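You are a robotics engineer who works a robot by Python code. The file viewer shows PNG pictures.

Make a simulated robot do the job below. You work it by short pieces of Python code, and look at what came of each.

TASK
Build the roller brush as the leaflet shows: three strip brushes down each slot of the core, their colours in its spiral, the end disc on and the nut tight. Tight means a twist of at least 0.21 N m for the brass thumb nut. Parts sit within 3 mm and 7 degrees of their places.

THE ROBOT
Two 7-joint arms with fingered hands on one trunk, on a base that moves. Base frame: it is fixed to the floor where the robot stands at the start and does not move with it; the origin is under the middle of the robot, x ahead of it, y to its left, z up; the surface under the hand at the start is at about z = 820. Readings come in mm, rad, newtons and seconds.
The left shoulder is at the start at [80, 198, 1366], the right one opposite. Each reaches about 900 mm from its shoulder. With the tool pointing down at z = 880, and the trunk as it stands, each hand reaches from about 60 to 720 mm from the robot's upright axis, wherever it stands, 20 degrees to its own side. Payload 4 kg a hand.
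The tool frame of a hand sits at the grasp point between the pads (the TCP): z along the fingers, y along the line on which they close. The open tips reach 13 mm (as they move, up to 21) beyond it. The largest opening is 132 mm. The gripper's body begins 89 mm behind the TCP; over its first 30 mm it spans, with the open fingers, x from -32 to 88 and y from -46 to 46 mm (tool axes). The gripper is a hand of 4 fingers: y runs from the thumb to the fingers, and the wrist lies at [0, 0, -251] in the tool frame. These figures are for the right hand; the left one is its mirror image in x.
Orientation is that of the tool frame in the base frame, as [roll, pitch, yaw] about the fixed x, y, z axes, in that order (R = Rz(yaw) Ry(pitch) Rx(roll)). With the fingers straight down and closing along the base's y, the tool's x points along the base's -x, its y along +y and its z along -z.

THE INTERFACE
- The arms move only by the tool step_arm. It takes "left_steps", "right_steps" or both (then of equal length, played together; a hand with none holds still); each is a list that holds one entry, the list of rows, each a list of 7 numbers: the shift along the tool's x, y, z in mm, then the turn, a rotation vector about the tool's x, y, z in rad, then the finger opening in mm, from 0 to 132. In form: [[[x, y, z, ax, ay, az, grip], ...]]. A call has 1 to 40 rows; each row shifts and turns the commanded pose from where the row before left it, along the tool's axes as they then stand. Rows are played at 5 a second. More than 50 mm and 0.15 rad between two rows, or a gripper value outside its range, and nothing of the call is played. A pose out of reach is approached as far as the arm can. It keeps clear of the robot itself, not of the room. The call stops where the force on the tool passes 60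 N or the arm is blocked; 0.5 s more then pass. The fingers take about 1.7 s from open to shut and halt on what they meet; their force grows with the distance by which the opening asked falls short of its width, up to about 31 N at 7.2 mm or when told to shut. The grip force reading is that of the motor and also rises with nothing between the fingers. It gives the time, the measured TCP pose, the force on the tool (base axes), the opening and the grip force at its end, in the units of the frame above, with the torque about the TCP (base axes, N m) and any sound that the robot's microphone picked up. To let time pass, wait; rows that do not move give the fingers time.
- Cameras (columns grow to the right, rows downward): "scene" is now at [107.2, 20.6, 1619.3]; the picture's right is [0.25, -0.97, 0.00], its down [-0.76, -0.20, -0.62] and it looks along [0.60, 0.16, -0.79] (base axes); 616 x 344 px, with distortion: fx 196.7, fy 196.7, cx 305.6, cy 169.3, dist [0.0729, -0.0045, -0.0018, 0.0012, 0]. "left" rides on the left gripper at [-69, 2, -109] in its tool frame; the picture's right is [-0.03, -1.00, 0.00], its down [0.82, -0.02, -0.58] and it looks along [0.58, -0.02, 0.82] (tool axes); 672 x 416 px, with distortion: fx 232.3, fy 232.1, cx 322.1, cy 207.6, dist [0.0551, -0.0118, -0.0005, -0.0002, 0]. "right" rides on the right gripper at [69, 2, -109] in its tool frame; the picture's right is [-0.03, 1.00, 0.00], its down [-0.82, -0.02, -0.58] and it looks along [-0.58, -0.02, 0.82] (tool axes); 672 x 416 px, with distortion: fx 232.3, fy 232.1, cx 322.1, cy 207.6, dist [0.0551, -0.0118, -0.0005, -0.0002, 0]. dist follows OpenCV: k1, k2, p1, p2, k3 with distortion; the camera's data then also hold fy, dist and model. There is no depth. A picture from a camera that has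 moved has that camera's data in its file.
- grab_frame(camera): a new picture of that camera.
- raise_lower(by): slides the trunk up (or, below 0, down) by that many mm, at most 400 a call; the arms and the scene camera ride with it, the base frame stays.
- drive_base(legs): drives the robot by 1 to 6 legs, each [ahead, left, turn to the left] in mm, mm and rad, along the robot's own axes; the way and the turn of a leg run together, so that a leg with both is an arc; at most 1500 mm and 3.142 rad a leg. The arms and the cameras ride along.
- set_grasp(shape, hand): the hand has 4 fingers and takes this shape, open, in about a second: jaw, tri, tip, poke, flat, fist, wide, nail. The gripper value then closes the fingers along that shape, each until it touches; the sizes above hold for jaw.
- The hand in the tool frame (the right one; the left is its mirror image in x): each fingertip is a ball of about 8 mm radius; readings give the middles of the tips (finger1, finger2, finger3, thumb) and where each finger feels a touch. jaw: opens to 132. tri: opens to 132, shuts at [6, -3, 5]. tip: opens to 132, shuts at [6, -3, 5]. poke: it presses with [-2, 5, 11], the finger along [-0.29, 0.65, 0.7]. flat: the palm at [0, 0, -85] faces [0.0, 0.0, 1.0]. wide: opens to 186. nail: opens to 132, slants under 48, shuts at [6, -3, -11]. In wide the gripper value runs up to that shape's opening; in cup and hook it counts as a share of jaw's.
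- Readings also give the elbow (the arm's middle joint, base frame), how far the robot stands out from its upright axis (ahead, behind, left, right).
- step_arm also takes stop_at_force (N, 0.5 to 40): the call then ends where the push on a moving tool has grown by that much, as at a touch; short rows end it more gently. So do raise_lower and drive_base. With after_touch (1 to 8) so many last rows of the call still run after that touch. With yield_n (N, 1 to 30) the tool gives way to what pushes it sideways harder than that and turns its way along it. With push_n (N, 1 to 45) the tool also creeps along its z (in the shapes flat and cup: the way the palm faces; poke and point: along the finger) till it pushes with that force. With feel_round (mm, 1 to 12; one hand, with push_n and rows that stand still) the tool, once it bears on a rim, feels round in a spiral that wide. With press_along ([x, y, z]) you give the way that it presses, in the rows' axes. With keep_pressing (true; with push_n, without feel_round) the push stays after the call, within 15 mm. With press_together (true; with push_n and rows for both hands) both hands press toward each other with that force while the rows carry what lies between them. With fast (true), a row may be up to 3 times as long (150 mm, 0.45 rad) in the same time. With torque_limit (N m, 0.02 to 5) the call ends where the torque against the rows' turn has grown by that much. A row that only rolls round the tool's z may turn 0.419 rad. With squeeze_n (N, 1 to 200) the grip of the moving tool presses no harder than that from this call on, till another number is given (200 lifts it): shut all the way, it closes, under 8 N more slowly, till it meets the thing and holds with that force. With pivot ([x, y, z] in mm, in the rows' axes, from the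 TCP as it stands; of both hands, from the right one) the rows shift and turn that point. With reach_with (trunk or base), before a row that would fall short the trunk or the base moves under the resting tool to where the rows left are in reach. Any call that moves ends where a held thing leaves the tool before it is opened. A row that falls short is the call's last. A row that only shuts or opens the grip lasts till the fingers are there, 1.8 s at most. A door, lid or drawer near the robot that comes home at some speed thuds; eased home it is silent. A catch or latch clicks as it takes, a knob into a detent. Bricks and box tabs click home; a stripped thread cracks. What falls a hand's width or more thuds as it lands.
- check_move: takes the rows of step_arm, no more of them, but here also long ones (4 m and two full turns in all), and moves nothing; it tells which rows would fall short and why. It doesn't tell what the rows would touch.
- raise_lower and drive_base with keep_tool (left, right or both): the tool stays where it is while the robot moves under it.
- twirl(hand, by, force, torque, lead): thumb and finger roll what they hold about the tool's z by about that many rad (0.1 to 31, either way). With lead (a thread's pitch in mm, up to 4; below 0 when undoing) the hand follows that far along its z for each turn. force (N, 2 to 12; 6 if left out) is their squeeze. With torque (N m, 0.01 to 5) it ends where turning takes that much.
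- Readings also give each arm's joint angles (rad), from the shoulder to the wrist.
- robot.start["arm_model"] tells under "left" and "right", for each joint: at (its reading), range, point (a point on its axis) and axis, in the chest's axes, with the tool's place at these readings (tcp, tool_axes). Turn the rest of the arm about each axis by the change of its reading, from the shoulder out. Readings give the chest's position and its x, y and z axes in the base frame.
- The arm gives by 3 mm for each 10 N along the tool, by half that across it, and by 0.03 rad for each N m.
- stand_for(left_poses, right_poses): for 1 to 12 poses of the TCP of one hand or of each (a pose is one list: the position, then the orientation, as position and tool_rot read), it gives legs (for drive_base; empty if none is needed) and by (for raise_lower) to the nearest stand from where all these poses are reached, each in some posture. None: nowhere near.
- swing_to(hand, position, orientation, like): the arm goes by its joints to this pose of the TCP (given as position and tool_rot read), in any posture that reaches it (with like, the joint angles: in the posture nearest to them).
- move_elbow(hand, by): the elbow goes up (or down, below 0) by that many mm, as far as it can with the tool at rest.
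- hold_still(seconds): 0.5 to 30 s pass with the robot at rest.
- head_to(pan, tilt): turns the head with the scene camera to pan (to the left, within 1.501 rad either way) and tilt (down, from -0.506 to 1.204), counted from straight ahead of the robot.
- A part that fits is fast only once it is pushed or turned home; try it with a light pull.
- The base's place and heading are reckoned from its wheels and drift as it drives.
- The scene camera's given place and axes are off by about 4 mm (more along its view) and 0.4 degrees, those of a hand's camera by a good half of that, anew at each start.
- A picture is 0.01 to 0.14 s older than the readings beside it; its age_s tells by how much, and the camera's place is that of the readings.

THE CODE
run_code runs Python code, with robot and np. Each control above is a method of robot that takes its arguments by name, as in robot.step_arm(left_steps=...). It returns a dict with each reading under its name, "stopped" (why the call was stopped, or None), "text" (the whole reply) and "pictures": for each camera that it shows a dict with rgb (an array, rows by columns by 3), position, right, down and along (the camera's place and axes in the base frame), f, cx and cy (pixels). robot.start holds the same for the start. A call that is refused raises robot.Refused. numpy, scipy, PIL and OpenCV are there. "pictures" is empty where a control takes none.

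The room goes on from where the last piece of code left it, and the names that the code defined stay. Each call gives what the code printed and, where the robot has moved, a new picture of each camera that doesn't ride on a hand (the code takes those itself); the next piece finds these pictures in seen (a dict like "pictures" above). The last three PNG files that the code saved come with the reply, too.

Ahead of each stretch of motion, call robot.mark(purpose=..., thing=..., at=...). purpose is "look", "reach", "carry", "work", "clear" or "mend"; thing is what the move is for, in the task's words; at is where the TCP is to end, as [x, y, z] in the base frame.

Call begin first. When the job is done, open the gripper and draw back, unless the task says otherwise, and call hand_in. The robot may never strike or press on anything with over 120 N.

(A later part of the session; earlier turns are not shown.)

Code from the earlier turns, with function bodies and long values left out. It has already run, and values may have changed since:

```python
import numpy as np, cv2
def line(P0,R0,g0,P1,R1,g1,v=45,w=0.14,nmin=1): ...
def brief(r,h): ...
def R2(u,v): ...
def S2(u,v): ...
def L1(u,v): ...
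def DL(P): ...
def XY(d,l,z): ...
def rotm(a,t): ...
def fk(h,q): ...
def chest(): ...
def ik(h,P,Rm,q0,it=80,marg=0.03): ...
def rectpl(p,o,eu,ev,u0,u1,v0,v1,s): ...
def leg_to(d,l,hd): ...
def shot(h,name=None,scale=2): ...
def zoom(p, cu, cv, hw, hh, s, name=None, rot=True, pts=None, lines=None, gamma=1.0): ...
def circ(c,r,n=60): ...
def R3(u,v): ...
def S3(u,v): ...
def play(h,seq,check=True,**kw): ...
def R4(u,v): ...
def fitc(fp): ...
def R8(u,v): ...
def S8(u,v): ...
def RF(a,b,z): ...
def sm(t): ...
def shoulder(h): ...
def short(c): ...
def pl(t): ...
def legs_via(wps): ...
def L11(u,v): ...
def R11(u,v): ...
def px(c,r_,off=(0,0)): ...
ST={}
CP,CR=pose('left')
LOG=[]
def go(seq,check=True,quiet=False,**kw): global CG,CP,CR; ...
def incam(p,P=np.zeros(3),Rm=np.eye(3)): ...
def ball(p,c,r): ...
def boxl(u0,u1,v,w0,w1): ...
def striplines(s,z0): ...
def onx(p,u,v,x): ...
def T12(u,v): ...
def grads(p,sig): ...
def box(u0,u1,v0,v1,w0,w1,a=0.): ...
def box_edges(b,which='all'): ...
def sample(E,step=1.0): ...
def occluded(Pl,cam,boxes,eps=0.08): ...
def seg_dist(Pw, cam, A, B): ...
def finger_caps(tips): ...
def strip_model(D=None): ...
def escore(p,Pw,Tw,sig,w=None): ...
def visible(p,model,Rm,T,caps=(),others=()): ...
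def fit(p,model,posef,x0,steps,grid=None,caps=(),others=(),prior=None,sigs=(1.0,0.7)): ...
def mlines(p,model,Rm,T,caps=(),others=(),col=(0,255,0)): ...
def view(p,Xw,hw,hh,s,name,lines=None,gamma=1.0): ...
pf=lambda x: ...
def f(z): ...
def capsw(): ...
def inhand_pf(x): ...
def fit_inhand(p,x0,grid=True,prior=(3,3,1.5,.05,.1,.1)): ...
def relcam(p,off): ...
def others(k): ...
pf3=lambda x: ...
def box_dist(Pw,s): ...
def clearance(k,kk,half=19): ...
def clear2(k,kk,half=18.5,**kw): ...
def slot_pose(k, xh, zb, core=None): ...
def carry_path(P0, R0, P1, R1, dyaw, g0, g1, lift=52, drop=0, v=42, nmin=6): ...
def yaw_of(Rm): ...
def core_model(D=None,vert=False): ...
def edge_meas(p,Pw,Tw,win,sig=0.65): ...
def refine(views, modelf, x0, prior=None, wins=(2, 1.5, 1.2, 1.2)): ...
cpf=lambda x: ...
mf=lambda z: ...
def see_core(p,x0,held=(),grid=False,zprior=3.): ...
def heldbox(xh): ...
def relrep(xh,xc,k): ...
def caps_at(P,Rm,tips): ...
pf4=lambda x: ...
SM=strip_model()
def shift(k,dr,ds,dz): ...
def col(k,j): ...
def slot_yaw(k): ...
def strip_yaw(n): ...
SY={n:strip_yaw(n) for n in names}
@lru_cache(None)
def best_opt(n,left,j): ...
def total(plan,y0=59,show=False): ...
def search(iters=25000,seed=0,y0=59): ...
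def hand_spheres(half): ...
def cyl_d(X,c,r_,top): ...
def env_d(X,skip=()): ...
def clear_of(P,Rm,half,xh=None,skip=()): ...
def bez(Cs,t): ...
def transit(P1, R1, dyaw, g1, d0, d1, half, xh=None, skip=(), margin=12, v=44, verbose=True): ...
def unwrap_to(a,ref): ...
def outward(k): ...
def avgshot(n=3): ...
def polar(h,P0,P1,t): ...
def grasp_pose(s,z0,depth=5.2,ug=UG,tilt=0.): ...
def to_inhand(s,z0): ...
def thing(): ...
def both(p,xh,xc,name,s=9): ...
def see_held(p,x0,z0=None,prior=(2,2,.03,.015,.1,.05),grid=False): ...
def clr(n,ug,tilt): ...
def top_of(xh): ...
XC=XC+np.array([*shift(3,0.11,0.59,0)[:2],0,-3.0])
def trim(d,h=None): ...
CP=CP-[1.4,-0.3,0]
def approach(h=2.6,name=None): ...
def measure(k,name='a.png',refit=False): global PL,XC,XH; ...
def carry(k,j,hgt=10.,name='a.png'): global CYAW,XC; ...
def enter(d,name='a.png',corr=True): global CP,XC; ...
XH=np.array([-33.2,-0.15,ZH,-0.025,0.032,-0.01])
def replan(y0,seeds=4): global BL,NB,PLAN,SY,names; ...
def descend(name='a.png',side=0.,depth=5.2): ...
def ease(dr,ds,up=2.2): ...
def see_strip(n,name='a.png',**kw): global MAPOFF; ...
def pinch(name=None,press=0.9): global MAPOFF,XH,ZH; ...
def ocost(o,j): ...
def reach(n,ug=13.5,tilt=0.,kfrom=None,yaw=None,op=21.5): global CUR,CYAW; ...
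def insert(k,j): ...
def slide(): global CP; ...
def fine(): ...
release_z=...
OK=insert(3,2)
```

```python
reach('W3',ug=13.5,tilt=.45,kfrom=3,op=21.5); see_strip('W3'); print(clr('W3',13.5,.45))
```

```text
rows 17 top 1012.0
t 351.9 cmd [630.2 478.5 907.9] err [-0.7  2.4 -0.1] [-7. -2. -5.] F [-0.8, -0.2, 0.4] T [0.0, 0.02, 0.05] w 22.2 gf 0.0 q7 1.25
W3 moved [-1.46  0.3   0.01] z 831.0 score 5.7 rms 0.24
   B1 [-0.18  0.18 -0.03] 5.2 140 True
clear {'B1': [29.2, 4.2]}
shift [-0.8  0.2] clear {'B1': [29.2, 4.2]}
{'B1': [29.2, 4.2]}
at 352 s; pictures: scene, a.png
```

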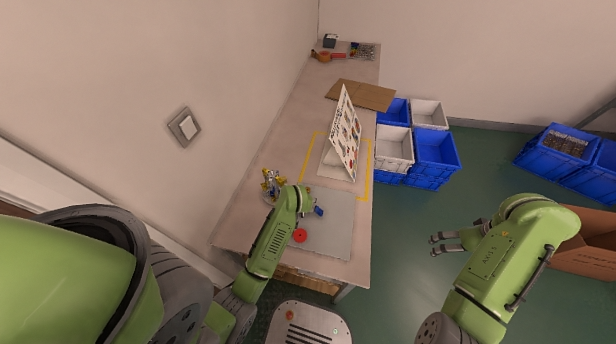

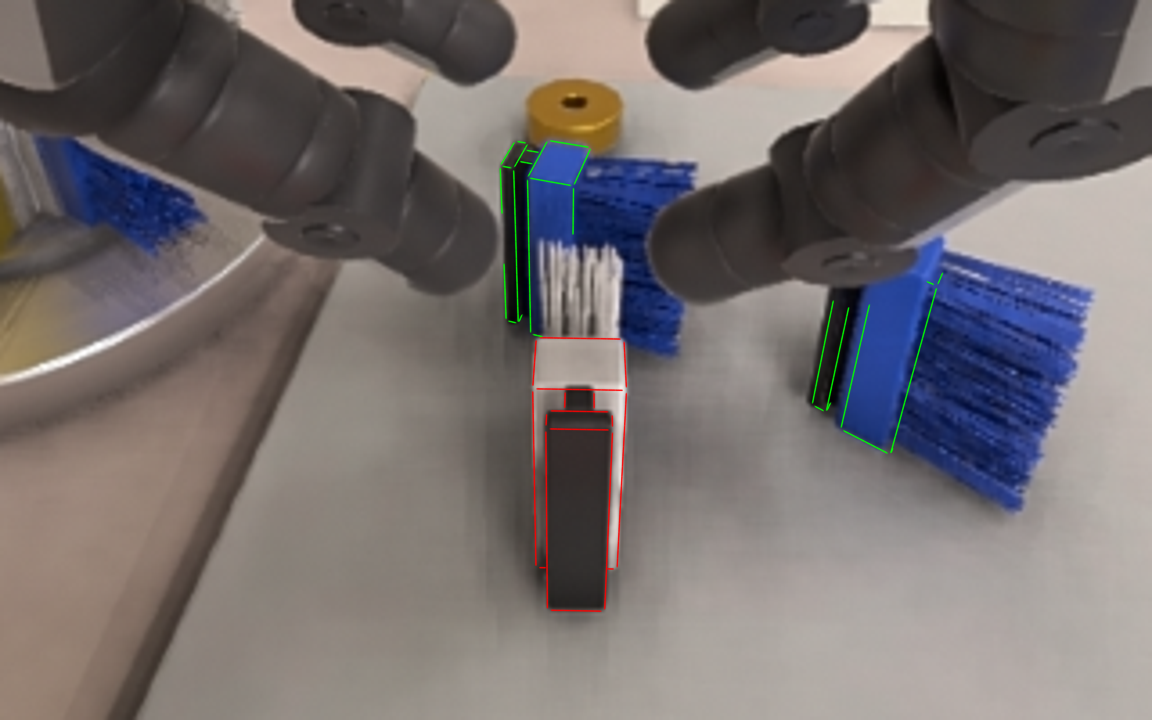

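```python
VIEWS=[incam(avgshot(),CP,CR)]
descend('a.png',depth=4.8)
```

```text
t 353.5 cmd [628.9 478.8 882.3] err [-1.7  2.5 -2.4] [-2.  0. -5.] F [0.4, 0.7, 0.8] T [0.01, -0.01, -0.02] w 22.2 gf 0.0 q7 1.299
None
W3 moved [0.62 0.63 0.  ] z 832.1 score 5.5 rms 0.34
clear {'B1': [29.6, 4.4]}
at 354 s; pictures: scene, a.png
```

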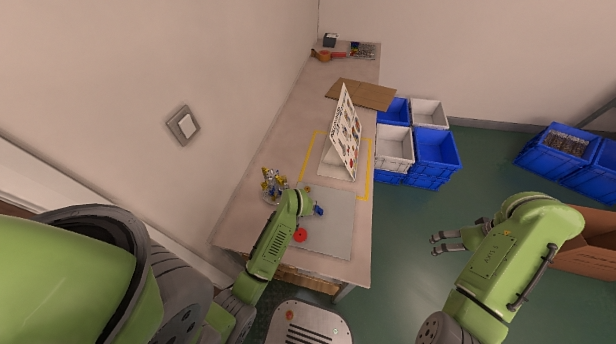

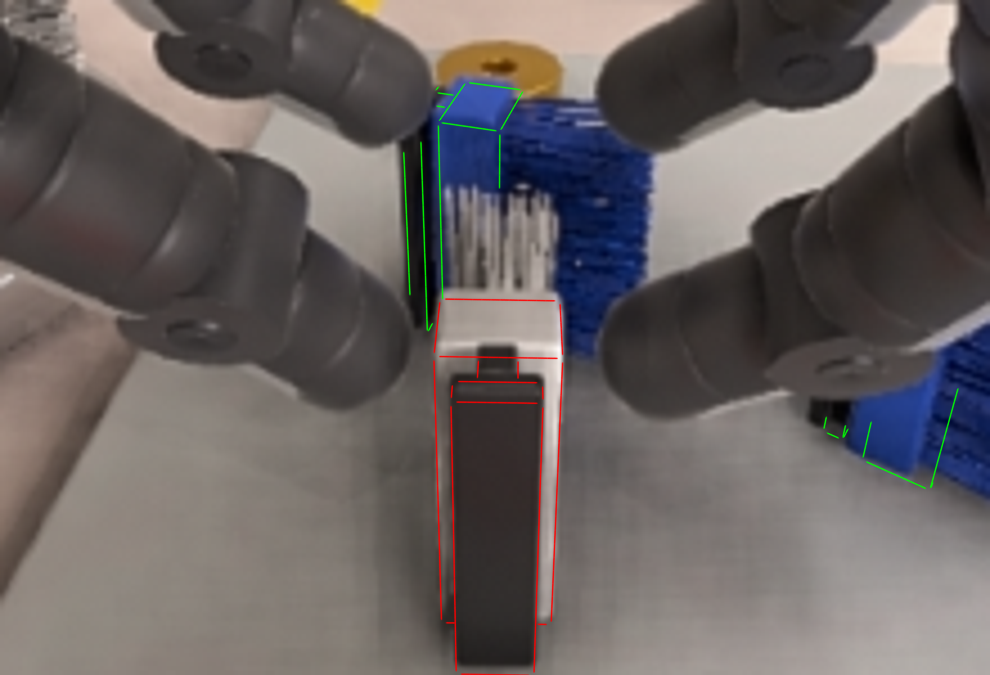

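```python
pinch(); OK=insert(5,2); print(OK); print(release_z(), clear_of(np.array([*CP[:2],release_z()]),CR,13))
```

```text
pinch offset [ 0.27 -0.83 -1.28]
t 355.0 cmd [629.6 479.1 881.4] err [-1.4  3.1 -2.6] [-2.  0. -5.] F [0.0, -1.0, 0.0] T [0.0, -0.02, -0.05] w 7.5 gf 11.8 q7 1.299
t 355.8 cmd [629.6 479.1 881.4] err [-1.4  3.1 -2.8] [-2.  0. -5.] F [-0.6, 0.5, 0.0] T [0.0, 0.05, -0.02] w 8.5 gf 16.1 q7 1.299
[[-17.9, 5.3, 3.0], None, None, [-18.4, -8.0, 4.1]]
expected [-46.547, -0.252, 32.039, 0.002, 0.45, 0.01] held [-45.841, -0.781, 32.024, -0.016, 0.47, -0.016] 0.33
path (50, 60, 0, 0.08, 0.95) rows 9 len 258 top 1063.0
t 358.9 cmd [ 810.5  436.8 1037.9] err [-2.3  1.2 -1.4] [-4.  3.  0.] F [0.2, 0.1, 0.0] T [-0.03, 0.02, 0.01] w 8.5 gf 15.7 q7 0.742
held [-45.765, -0.808, 32.04, -0.011, 0.472, -0.01] 0.33
core [790.784, 475.613, -0.015, 980.409] 0.3
head bottom vs slot: radial 0.54 side -0.93 height 8.21 | roll 0.004 pitch 0.001 yaw 0.012
t 360.0 cmd [ 810.9  437.8 1032.7] err [-0.8  0.9 -0.4] [-0.  2.  3.] F [0.0, 0.8, 0.5] T [-0.02, -0.02, 0.02] w 8.5 gf 16.6 q7 0.74
top moved [ 0.03 -0.01  0.01]
core [790.62, 475.643, -0.016, 979.681] 0.29
head bottom vs slot: radial 0.11 side 0.14 height 3.73 | roll -0.000 pitch -0.000 yaw 0.001
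!! commanded pose uncertain: stopped in row 7 (left hand): the force on the tool changed by as much as was asked; the commanded pose now lies on the row's line, as far along as the tool got
t 361.9 cmd [ 810.9  437.8 1032.7] err [-1.4  1.6 -5.6] [-0.  2.  3.] F [0.1, -0.2, 1.8] T [0.0, 0.0, 0.0] w 8.5 gf 15.7 q7 0.747
["stopped in row 7 (left hand): the force on the tool changed by as much as was asked; the commanded pose now lies on the row's line, as far along as the tool got"]
top moved [ 0.27 -0.18 -0.01]
core [790.303, 474.736, -0.016, 983.314] 0.28
head bottom vs slot: radial -0.61 side 0.76 height 0.10 | roll -0.000 pitch -0.000 yaw 0.001
False
996.627149830366 1.3435648619987397
at 362 s; pictures: scene, b.png, a.png
```

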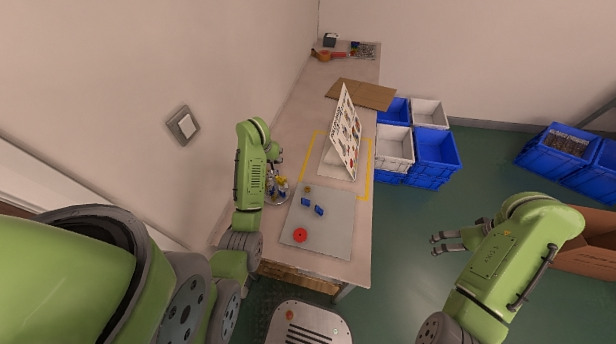

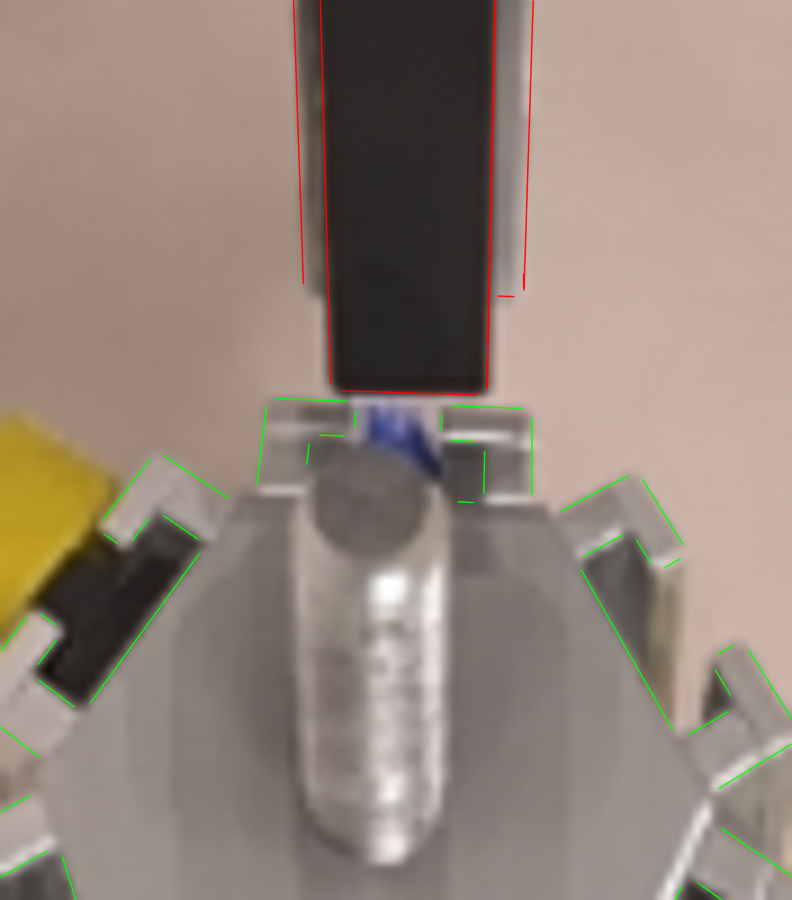

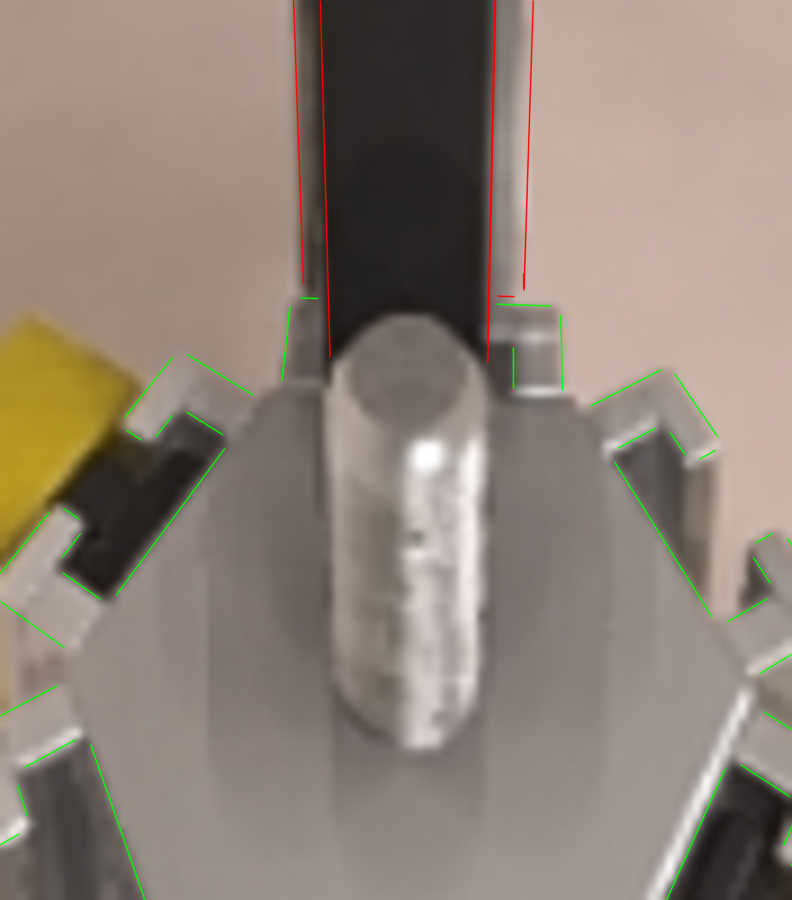

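```python
d,rv=ease(0.4,-0.5,up=2.6)
if max(abs(d[0]),abs(d[1]))<0.8 and d[2]>1.2:
    OK=enter(d*[.7,.7,1],'b.png');print(OK)
```

```text
t 362.8 cmd [ 810.5  437.2 1031.7] err [-0.4  2.  -1. ] [-0.  2.  3.] F [0.1, -0.5, 0.2] T [-0.02, 0.0, 0.02] w 8.5 gf 15.5 q7 0.742
held [-45.402, -0.862, 32.05, -0.015, 0.46, -0.016] 0.32
core [790.078, 474.548, -0.016, 979.57] 0.28
head bottom vs slot: radial 0.07 side 0.60 height 2.96 | roll -0.003 pitch -0.011 yaw -0.007
!! commanded pose uncertain: stopped in row 6 (left hand): the force on the tool changed by as much as was asked; the commanded pose now lies on the row's line, as far along as the tool got
t 364.6 cmd [ 810.5  437.2 1031.7] err [-3.2  1.3 -3.5] [-0.  2.  3.] F [-0.5, 0.4, 0.3] T [0.01, -0.02, 0.03] w 8.5 gf 16.3 q7 0.75
["stopped in row 6 (left hand): the force on the tool changed by as much as was asked; the commanded pose now lies on the row's line, as far along as the tool got"]
top moved [ 0.15 -0.02  0.01]
core [790.848, 475.357, -0.015, 982.157] 0.27
head bottom vs slot: radial 0.35 side -0.89 height 0.38 | roll -0.003 pitch -0.011 yaw -0.007
False
at 365 s; pictures: scene, a.png, b.png
```

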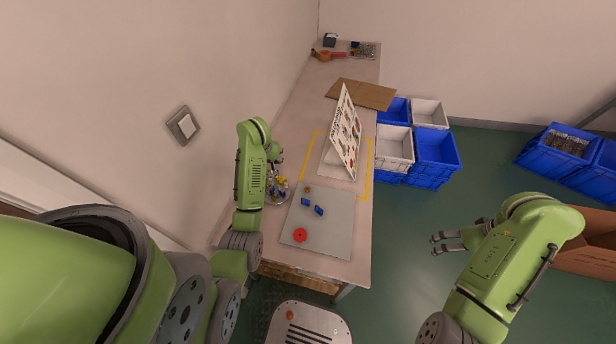

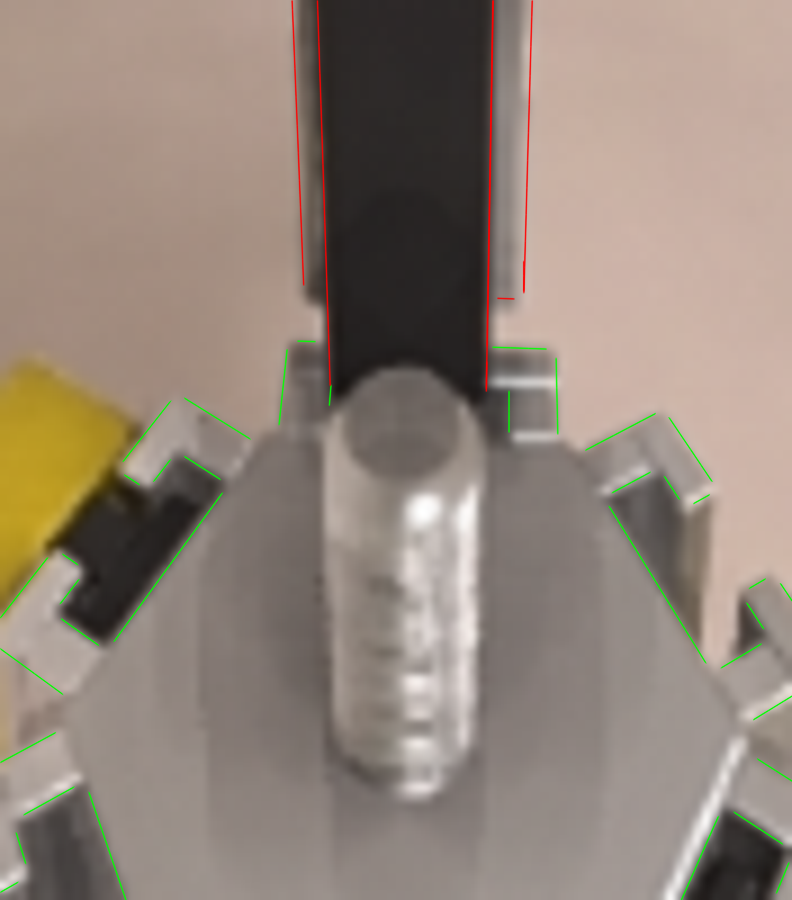

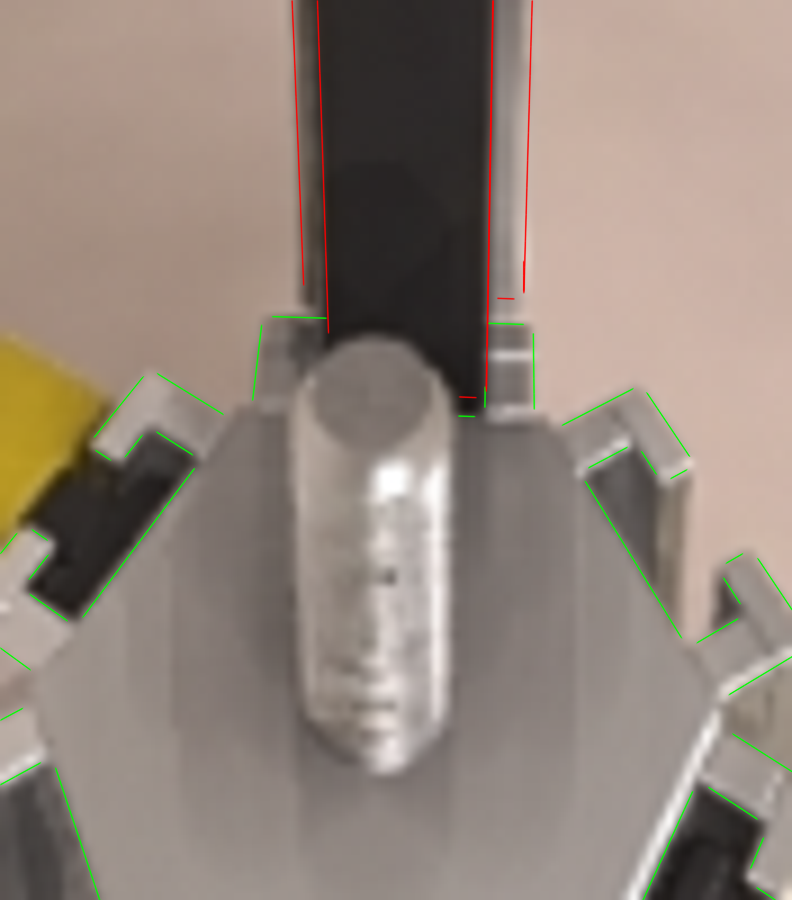

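```python
k=5;robot.mark(purpose='mend',thing=thing(),at=[*map(float,CP[:2]),float(release_z())])
P0=CP.copy()
go([(P0+shift(k,-.15,.35,-0.6),CR,0),(P0+shift(k,-.3,.7,-1.0),CR,0),(P0+shift(k,-.3,.75,-1.4),CR,0)],check=False)
d,rv=measure(k,'a.png');CUR['d']=d
```

```text
t 365.4 cmd [ 810.6  437.6 1027.7] err [-0.4  1.7  0.9] [-2.  0.  3.] F [-0.4, 0.0, 3.1] T [0.05, 0.01, 0.01] w 8.5 gf 15.8 q7 0.75
top moved [0.28 0.07 0.  ]
core [791.433, 474.769, -0.015, 978.367] 0.29
head bottom vs slot: radial -0.75 side -0.37 height 0.18 | roll -0.003 pitch -0.011 yaw -0.007
at 365 s; pictures: scene, a.png
```

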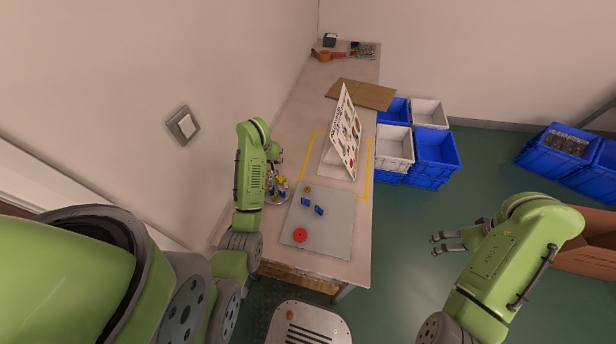

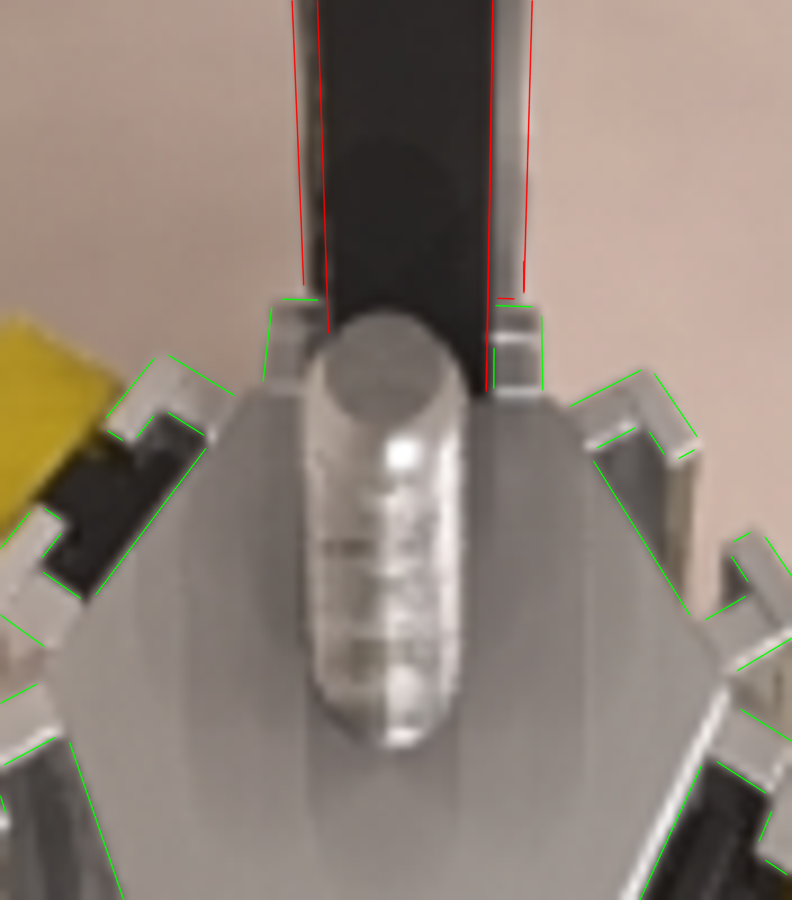

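```python
P0=CP.copy()
go([(P0+shift(k,.45,.1,0.45),CR,0),(P0+shift(k,.95,.2,0.45),CR,0)],check=False)
d,rv=measure(k,'a.png');CUR['d']=d
```

```text
t 366.1 cmd [ 811.3  436.9 1028.2] err [-2.   2.4  0.2] [-1.  3.  3.] F [-0.7, 0.0, 1.8] T [0.09, 0.05, 0.04] w 8.5 gf 16.7 q7 0.747
top moved [0.38 0.08 0.02]
core [790.604, 473.949, -0.016, 978.823] 0.29
head bottom vs slot: radial -0.11 side 0.97 height 0.17 | roll -0.003 pitch -0.011 yaw -0.006
at 366 s; pictures: scene, a.png
```

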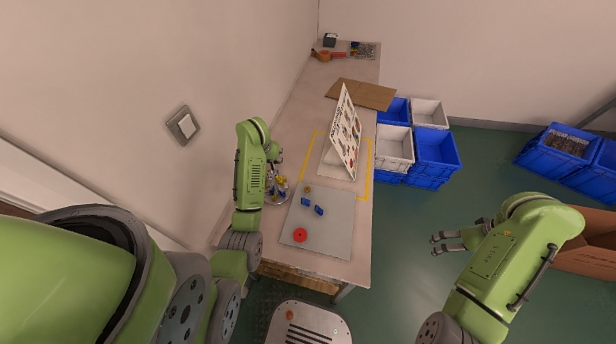

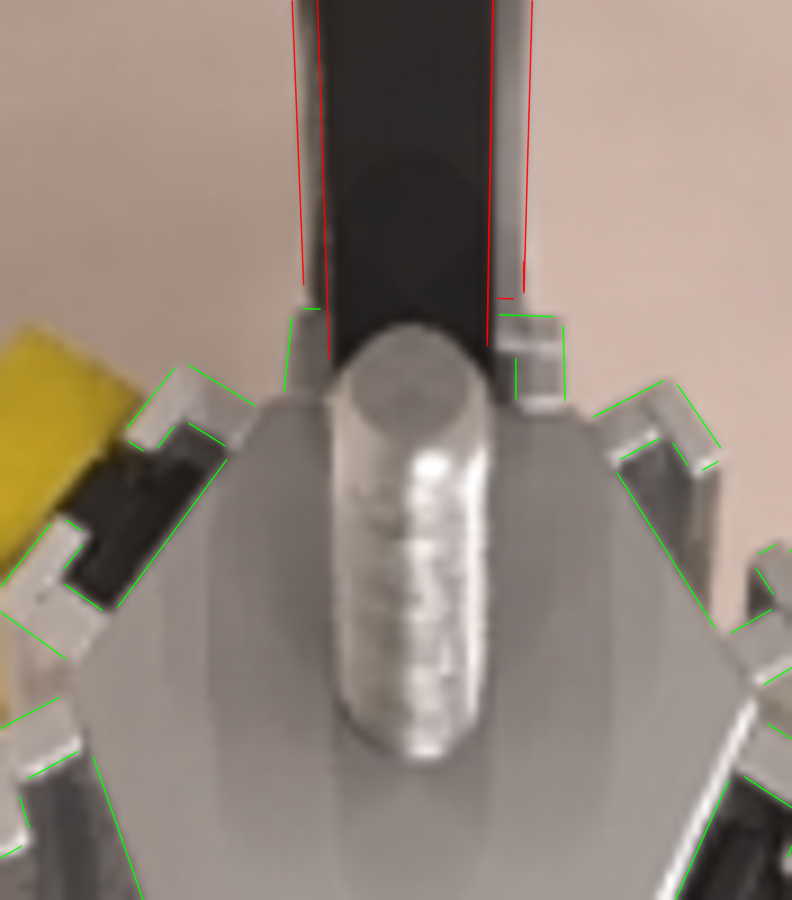

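```python
d,rv=measure(k,'a.png',refit=True);CUR['d']=d
r=robot.start; print([ (l) for l in LOG[-3:]])
```

```text
held [-45.679, -0.605, 32.057, -0.019, 0.496, -0.011] 0.38
core [790.605, 473.947, -0.016, 978.821] 0.28
head bottom vs slot: radial -0.35 side 0.71 height 0.04 | roll -0.008 pitch 0.024 yaw -0.002
[(array([-0.41161516,  2.01483988, -1.00327585]), array([-0.00047267,  0.00204099,  0.00311888])), (array([-0.42991079,  1.6527141 ,  0.88424303]), array([-0.00176743,  0.00027606,  0.00257181])), (array([-1.96698225,  2.38527124,  0.23424303]), array([-0.00091439,  0.00281477,  0.00266484]))]
at 366 s; pictures: a.png
```

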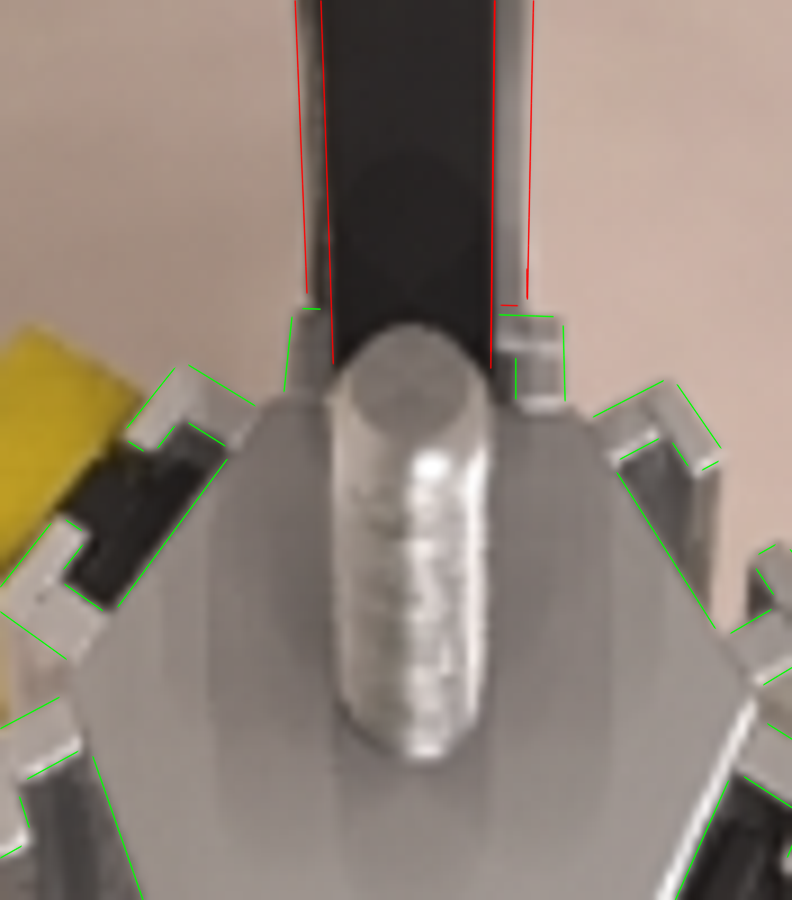

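```python
P0=CP.copy()
go([(P0+shift(k,.2,-.45,-0.1),CR,0),(P0+shift(k,.4,-.85,-0.25),CR,0)],check=False)
d,rv=measure(k,'a.png',refit=True);CUR['d']=d
```

```text
t 366.8 cmd [ 810.7  436.2 1027.9] err [-1.1  3.3  0.4] [-0.  1.  4.] F [1.1, 0.8, 4.5] T [0.08, -0.01, -0.03] w 8.3 gf 16.1 q7 0.752
held [-45.182, -1.318, 32.039, -0.005, 0.485, -0.017] 0.27
core [790.317, 474.301, -0.017, 978.994] 0.28
head bottom vs slot: radial 0.92 side 0.67 height -0.14 | roll 0.007 pitch 0.013 yaw -0.003
at 367 s; pictures: scene, a.png
```

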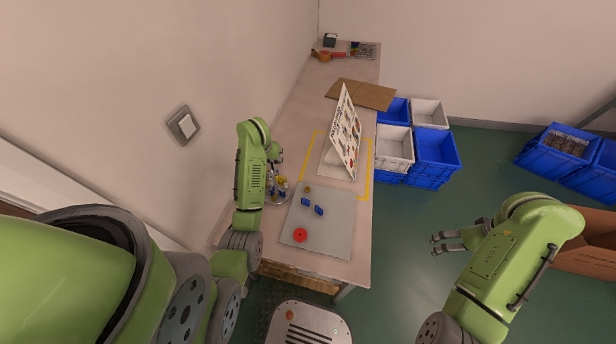

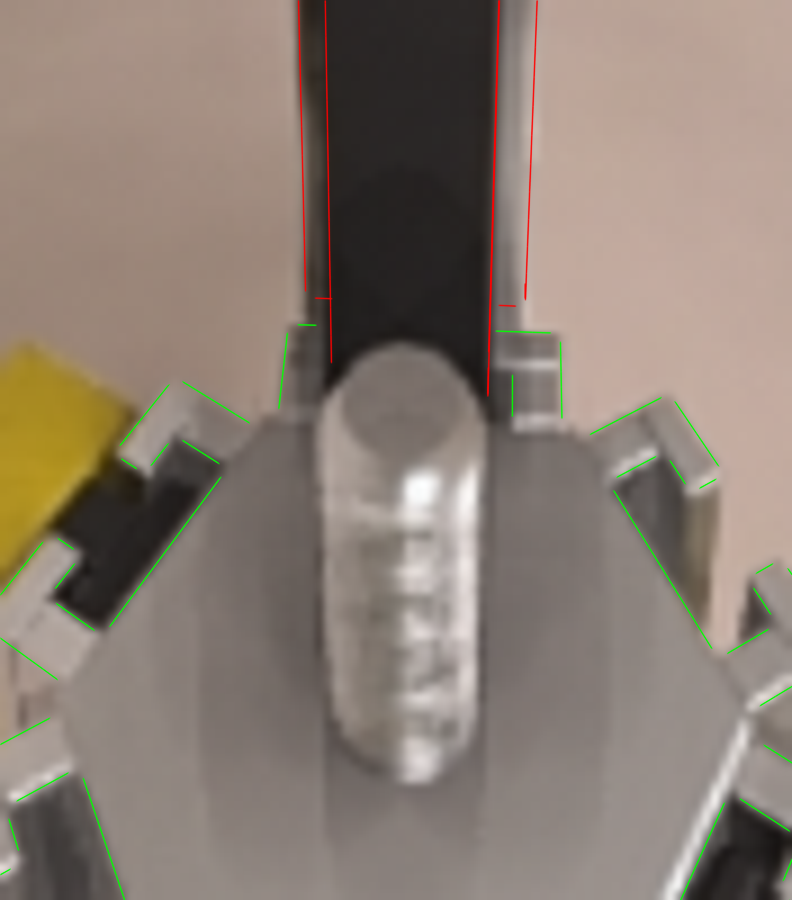

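```python
P0=CP.copy()
go([(P0+shift(k,-.3,0,1.2),CR,0),(P0+shift(k,-.6,0,1.9),CR,0)],check=False)
d,rv=measure(k,'a.png',refit=True);CUR['d']=d
```

```text
t 367.3 cmd [ 810.4  436.7 1029.8] err [-1.1  2.7 -1.1] [-0.  3.  2.] F [-0.4, 0.0, 1.2] T [0.01, 0.02, 0.02] w 8.3 gf 15.9 q7 0.749
held [-45.464, -1.18, 32.047, -0.01, 0.483, -0.02] 0.29
core [790.216, 474.921, -0.015, 980.536] 0.27
head bottom vs slot: radial 0.67 side 0.28 height 0.09 | roll 0.003 pitch 0.012 yaw -0.009
at 367 s; pictures: scene, a.png
```

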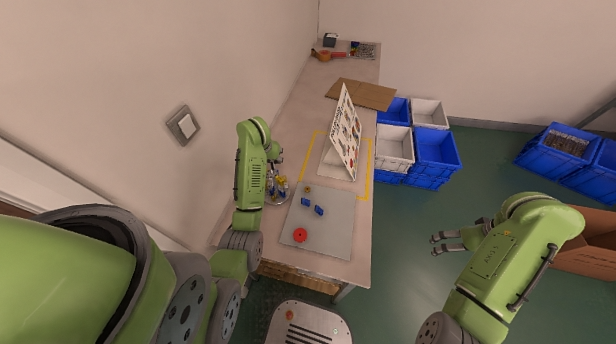

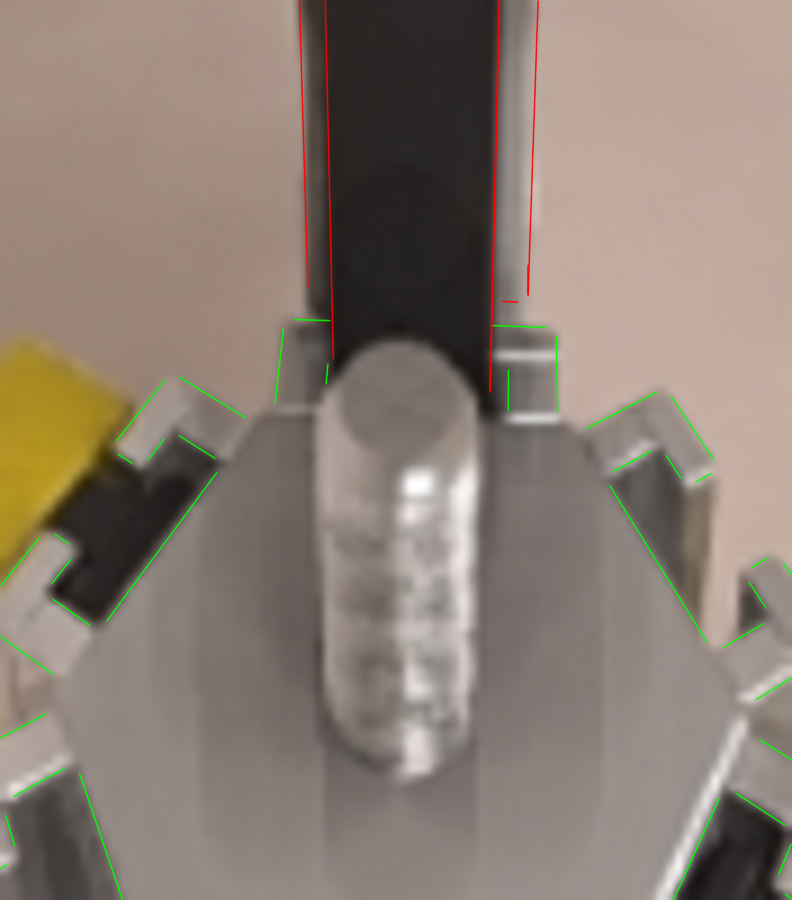

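```python
P0=CP.copy()
go([(P0+shift(k,-.5,-.1,0),CR,0),(P0+shift(k,-.92,-.2,-.1),CR,0)],check=False)
d,rv=measure(k,'a.png',refit=True);CUR['d']=d
```

```text
t 367.8 cmd [ 809.8  437.4 1029.7] err [-1.6  2.  -1.3] [-2.  3.  0.] F [0.0, 0.2, 0.0] T [0.01, 0.0, 0.0] w 8.0 gf 15.4 q7 0.747
held [-46.076, -0.802, 32.047, -0.017, 0.512, -0.011] 0.35
core [790.055, 474.597, -0.015, 980.06] 0.31
head bottom vs slot: radial -1.00 side -0.00 height 0.18 | roll -0.006 pitch 0.041 yaw -0.003
at 368 s; pictures: scene, a.png
```

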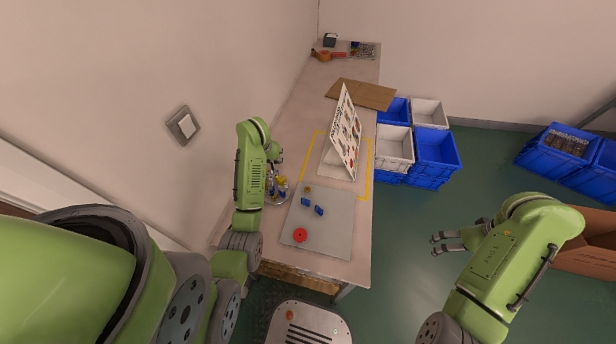

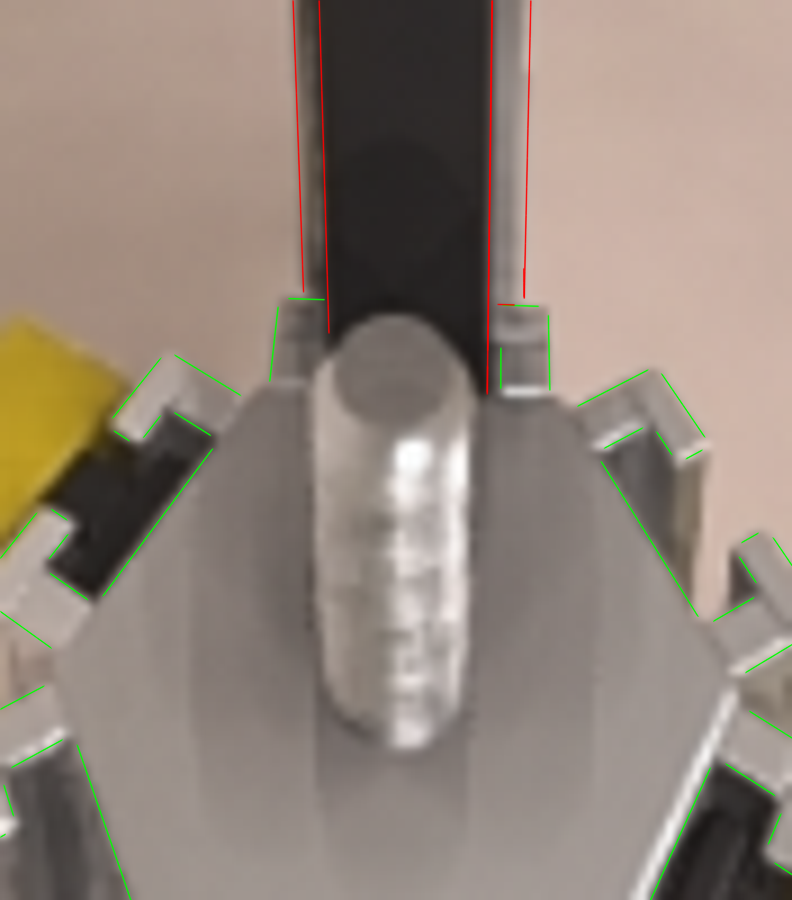

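```python
P0=CP.copy()
go([(P0+shift(k,.3,0,-.6),CR,0),(P0+shift(k,.6,0,-.9),CR,0),(P0+shift(k,.85,0,-1.1),CR,0)],check=False)
d,rv=measure(k,'a.png',refit=True);CUR['d']=d
```

```text
t 368.5 cmd [ 810.2  436.6 1028.6] err [-2.2  2.5 -0.6] [-2.  3.  0.] F [0.5, -0.3, 1.4] T [0.03, 0.02, 0.0] w 8.0 gf 16.4 q7 0.75
held [-46.046, -0.986, 32.045, -0.015, 0.52, -0.018] 0.3
core [790.623, 474.176, -0.015, 979.28] 0.29
head bottom vs slot: radial -0.77 side -0.11 height -0.12 | roll -0.003 pitch 0.048 yaw -0.009
at 369 s; pictures: scene, a.png
```

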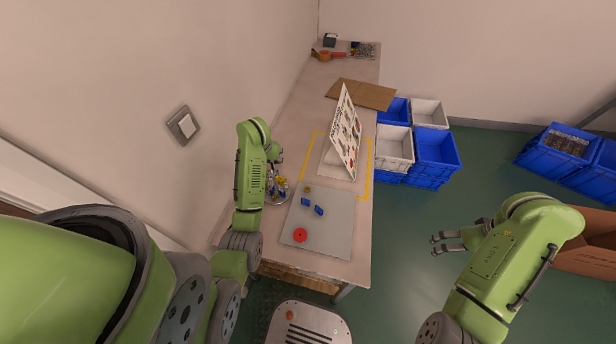

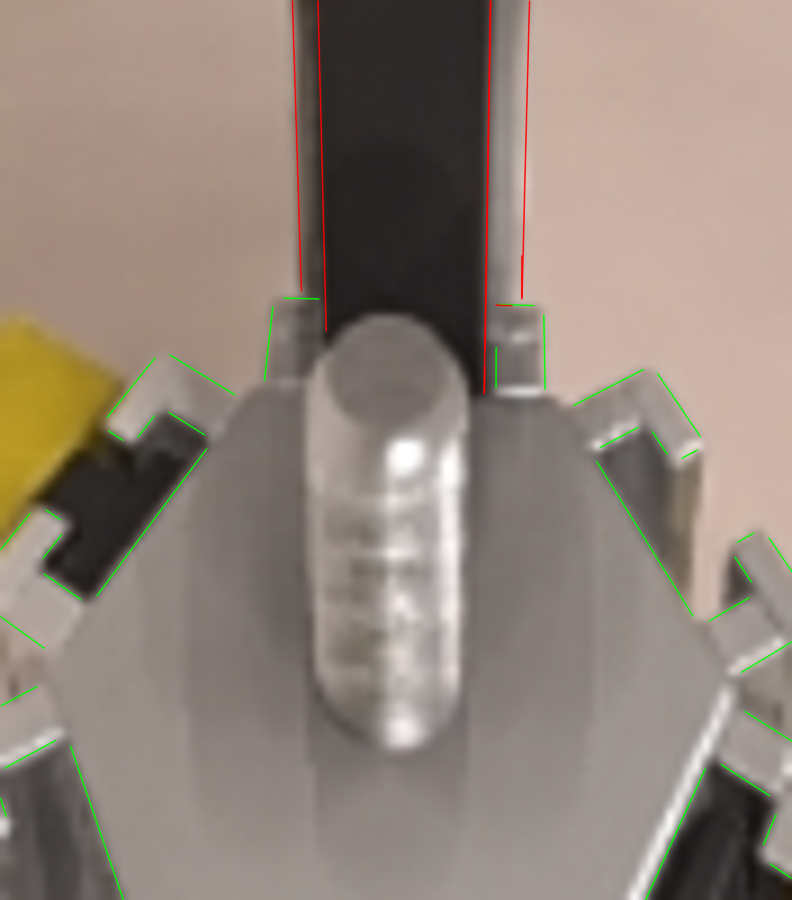

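```python
P0=CP.copy()
go([(P0+shift(k,.45,0,0),CR,0),(P0+shift(k,.92,0,0),CR,0)],check=False)
d,rv=measure(k,'a.png',refit=True);CUR['d']=d
```

```text
t 369.0 cmd [ 810.7  435.8 1028.6] err [-1.   2.  -0.6] [-2.  3.  0.] F [0.1, 0.8, 1.3] T [0.06, 0.01, -0.02] w 8.2 gf 15.8 q7 0.75
held [-46.309, -1.091, 32.035, -0.012, 0.541, -0.016] 0.31
core [790.78, 474.24, -0.015, 979.406] 0.31
head bottom vs slot: radial -0.11 side -0.18 height -0.36 | roll -0.001 pitch 0.069 yaw -0.006
at 369 s; pictures: scene, a.png
```

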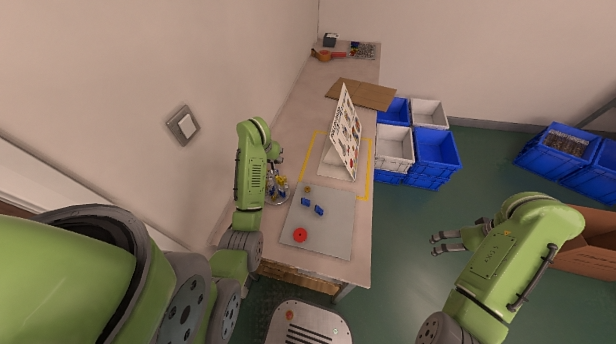

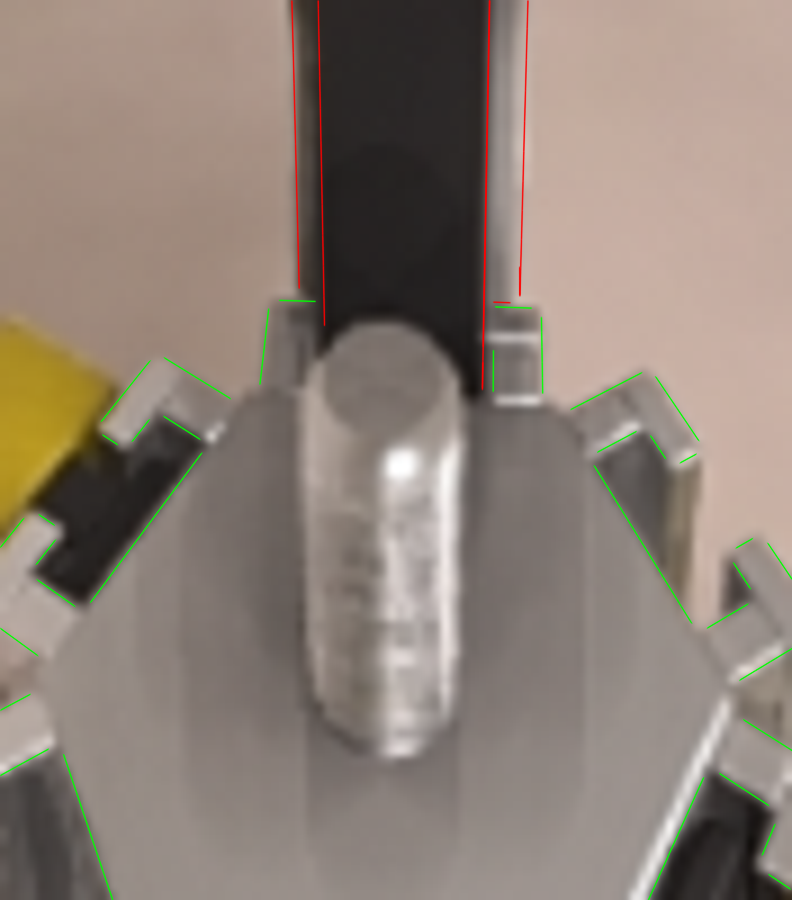

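```python
robot.mark(purpose='work',thing=thing(),at=[*map(float,CP[:2]),float(release_z())])
P0=CP.copy();zc=XC[3]
r=go([(P0+shift(k,dr,0,-dz),CR,0) for dr,dz in ((0,1),(-.2,2),(-.5,3),(-.9,4.5))],check=False,stop_at_force=3)
d,rv=measure(k,'a.png',refit=False);CUR['d']=d
if r['stopped'] is not None:
    dz=XC[3]-zc;CP=CP-[0,0,dz];XC[3]=zc
```

```text
!! commanded pose uncertain: stopped in row 3 (left hand): the force on the tool changed by as much as was asked; the commanded pose now lies on the row's line, as far along as the tool got
t 370.2 cmd [ 810.7  435.8 1028.6] err [-1.5  1.6  0.1] [2. 1. 3.] F [0.4, 0.2, 3.2] T [0.05, 0.02, 0.01] w 8.2 gf 16.3 q7 0.752
["stopped in row 3 (left hand): the force on the tool changed by as much as was asked; the commanded pose now lies on the row's line, as far along as the tool got"]
top moved [ 0.17 -0.01 -0.02]
core [790.493, 475.259, -0.015, 979.711] 0.3
head bottom vs slot: radial 0.92 side -0.42 height -0.66 | roll -0.001 pitch 0.069 yaw -0.005
at 370 s; pictures: scene, a.png
```

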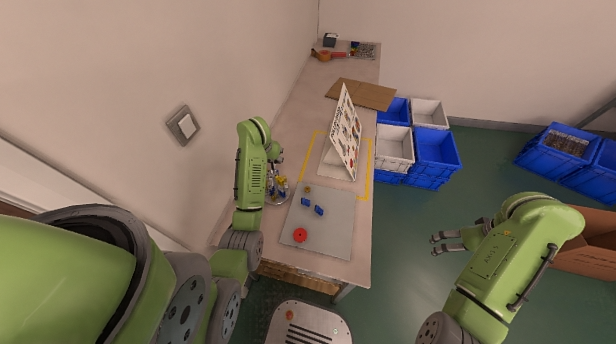

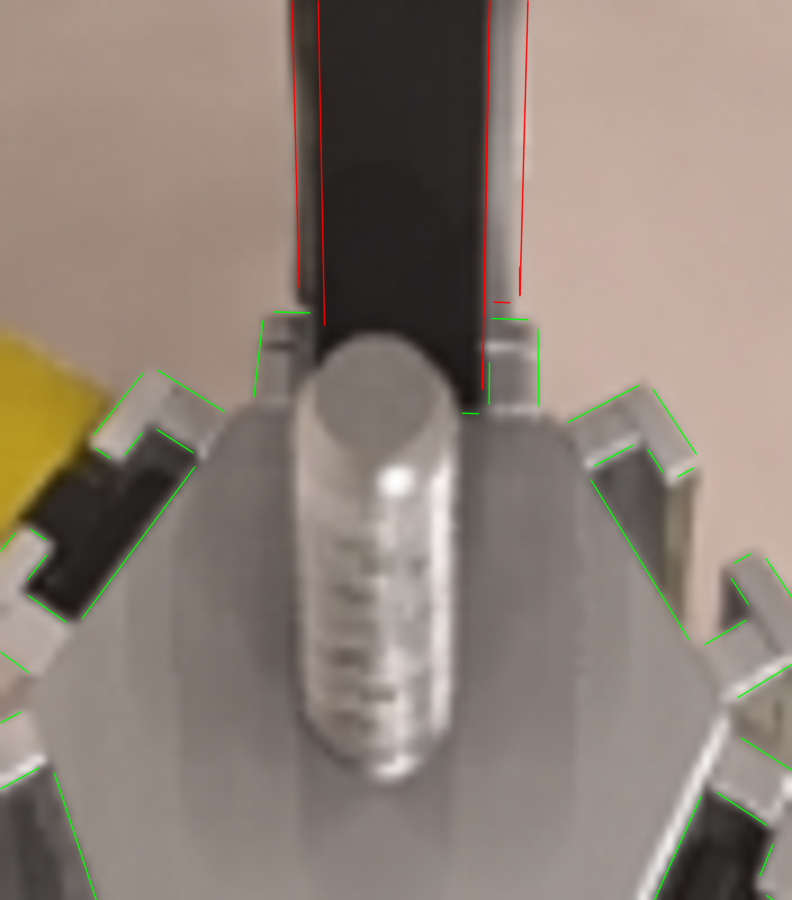

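```python
d,rv=measure(k,None,refit=True)
pt=incam(PL)
view(pt,XH[:3]+[14,0,-24],60,75,13,'a.png',lines=mlines(pt,SM,*inhand_pf(XH),col=(255,0,0)))
view(pt,XH[:3]+[0,0,0],30,24,30,'b.png')
```

```text
held [-45.428, -1.251, 32.042, -0.009, 0.498, -0.023] 0.27
core [790.501, 475.259, -0.015, 979.399] 0.3
head bottom vs slot: radial 1.70 side -0.26 height -0.26 | roll 0.004 pitch 0.027 yaw -0.012
at 370 s; pictures: a.png, b.png
```

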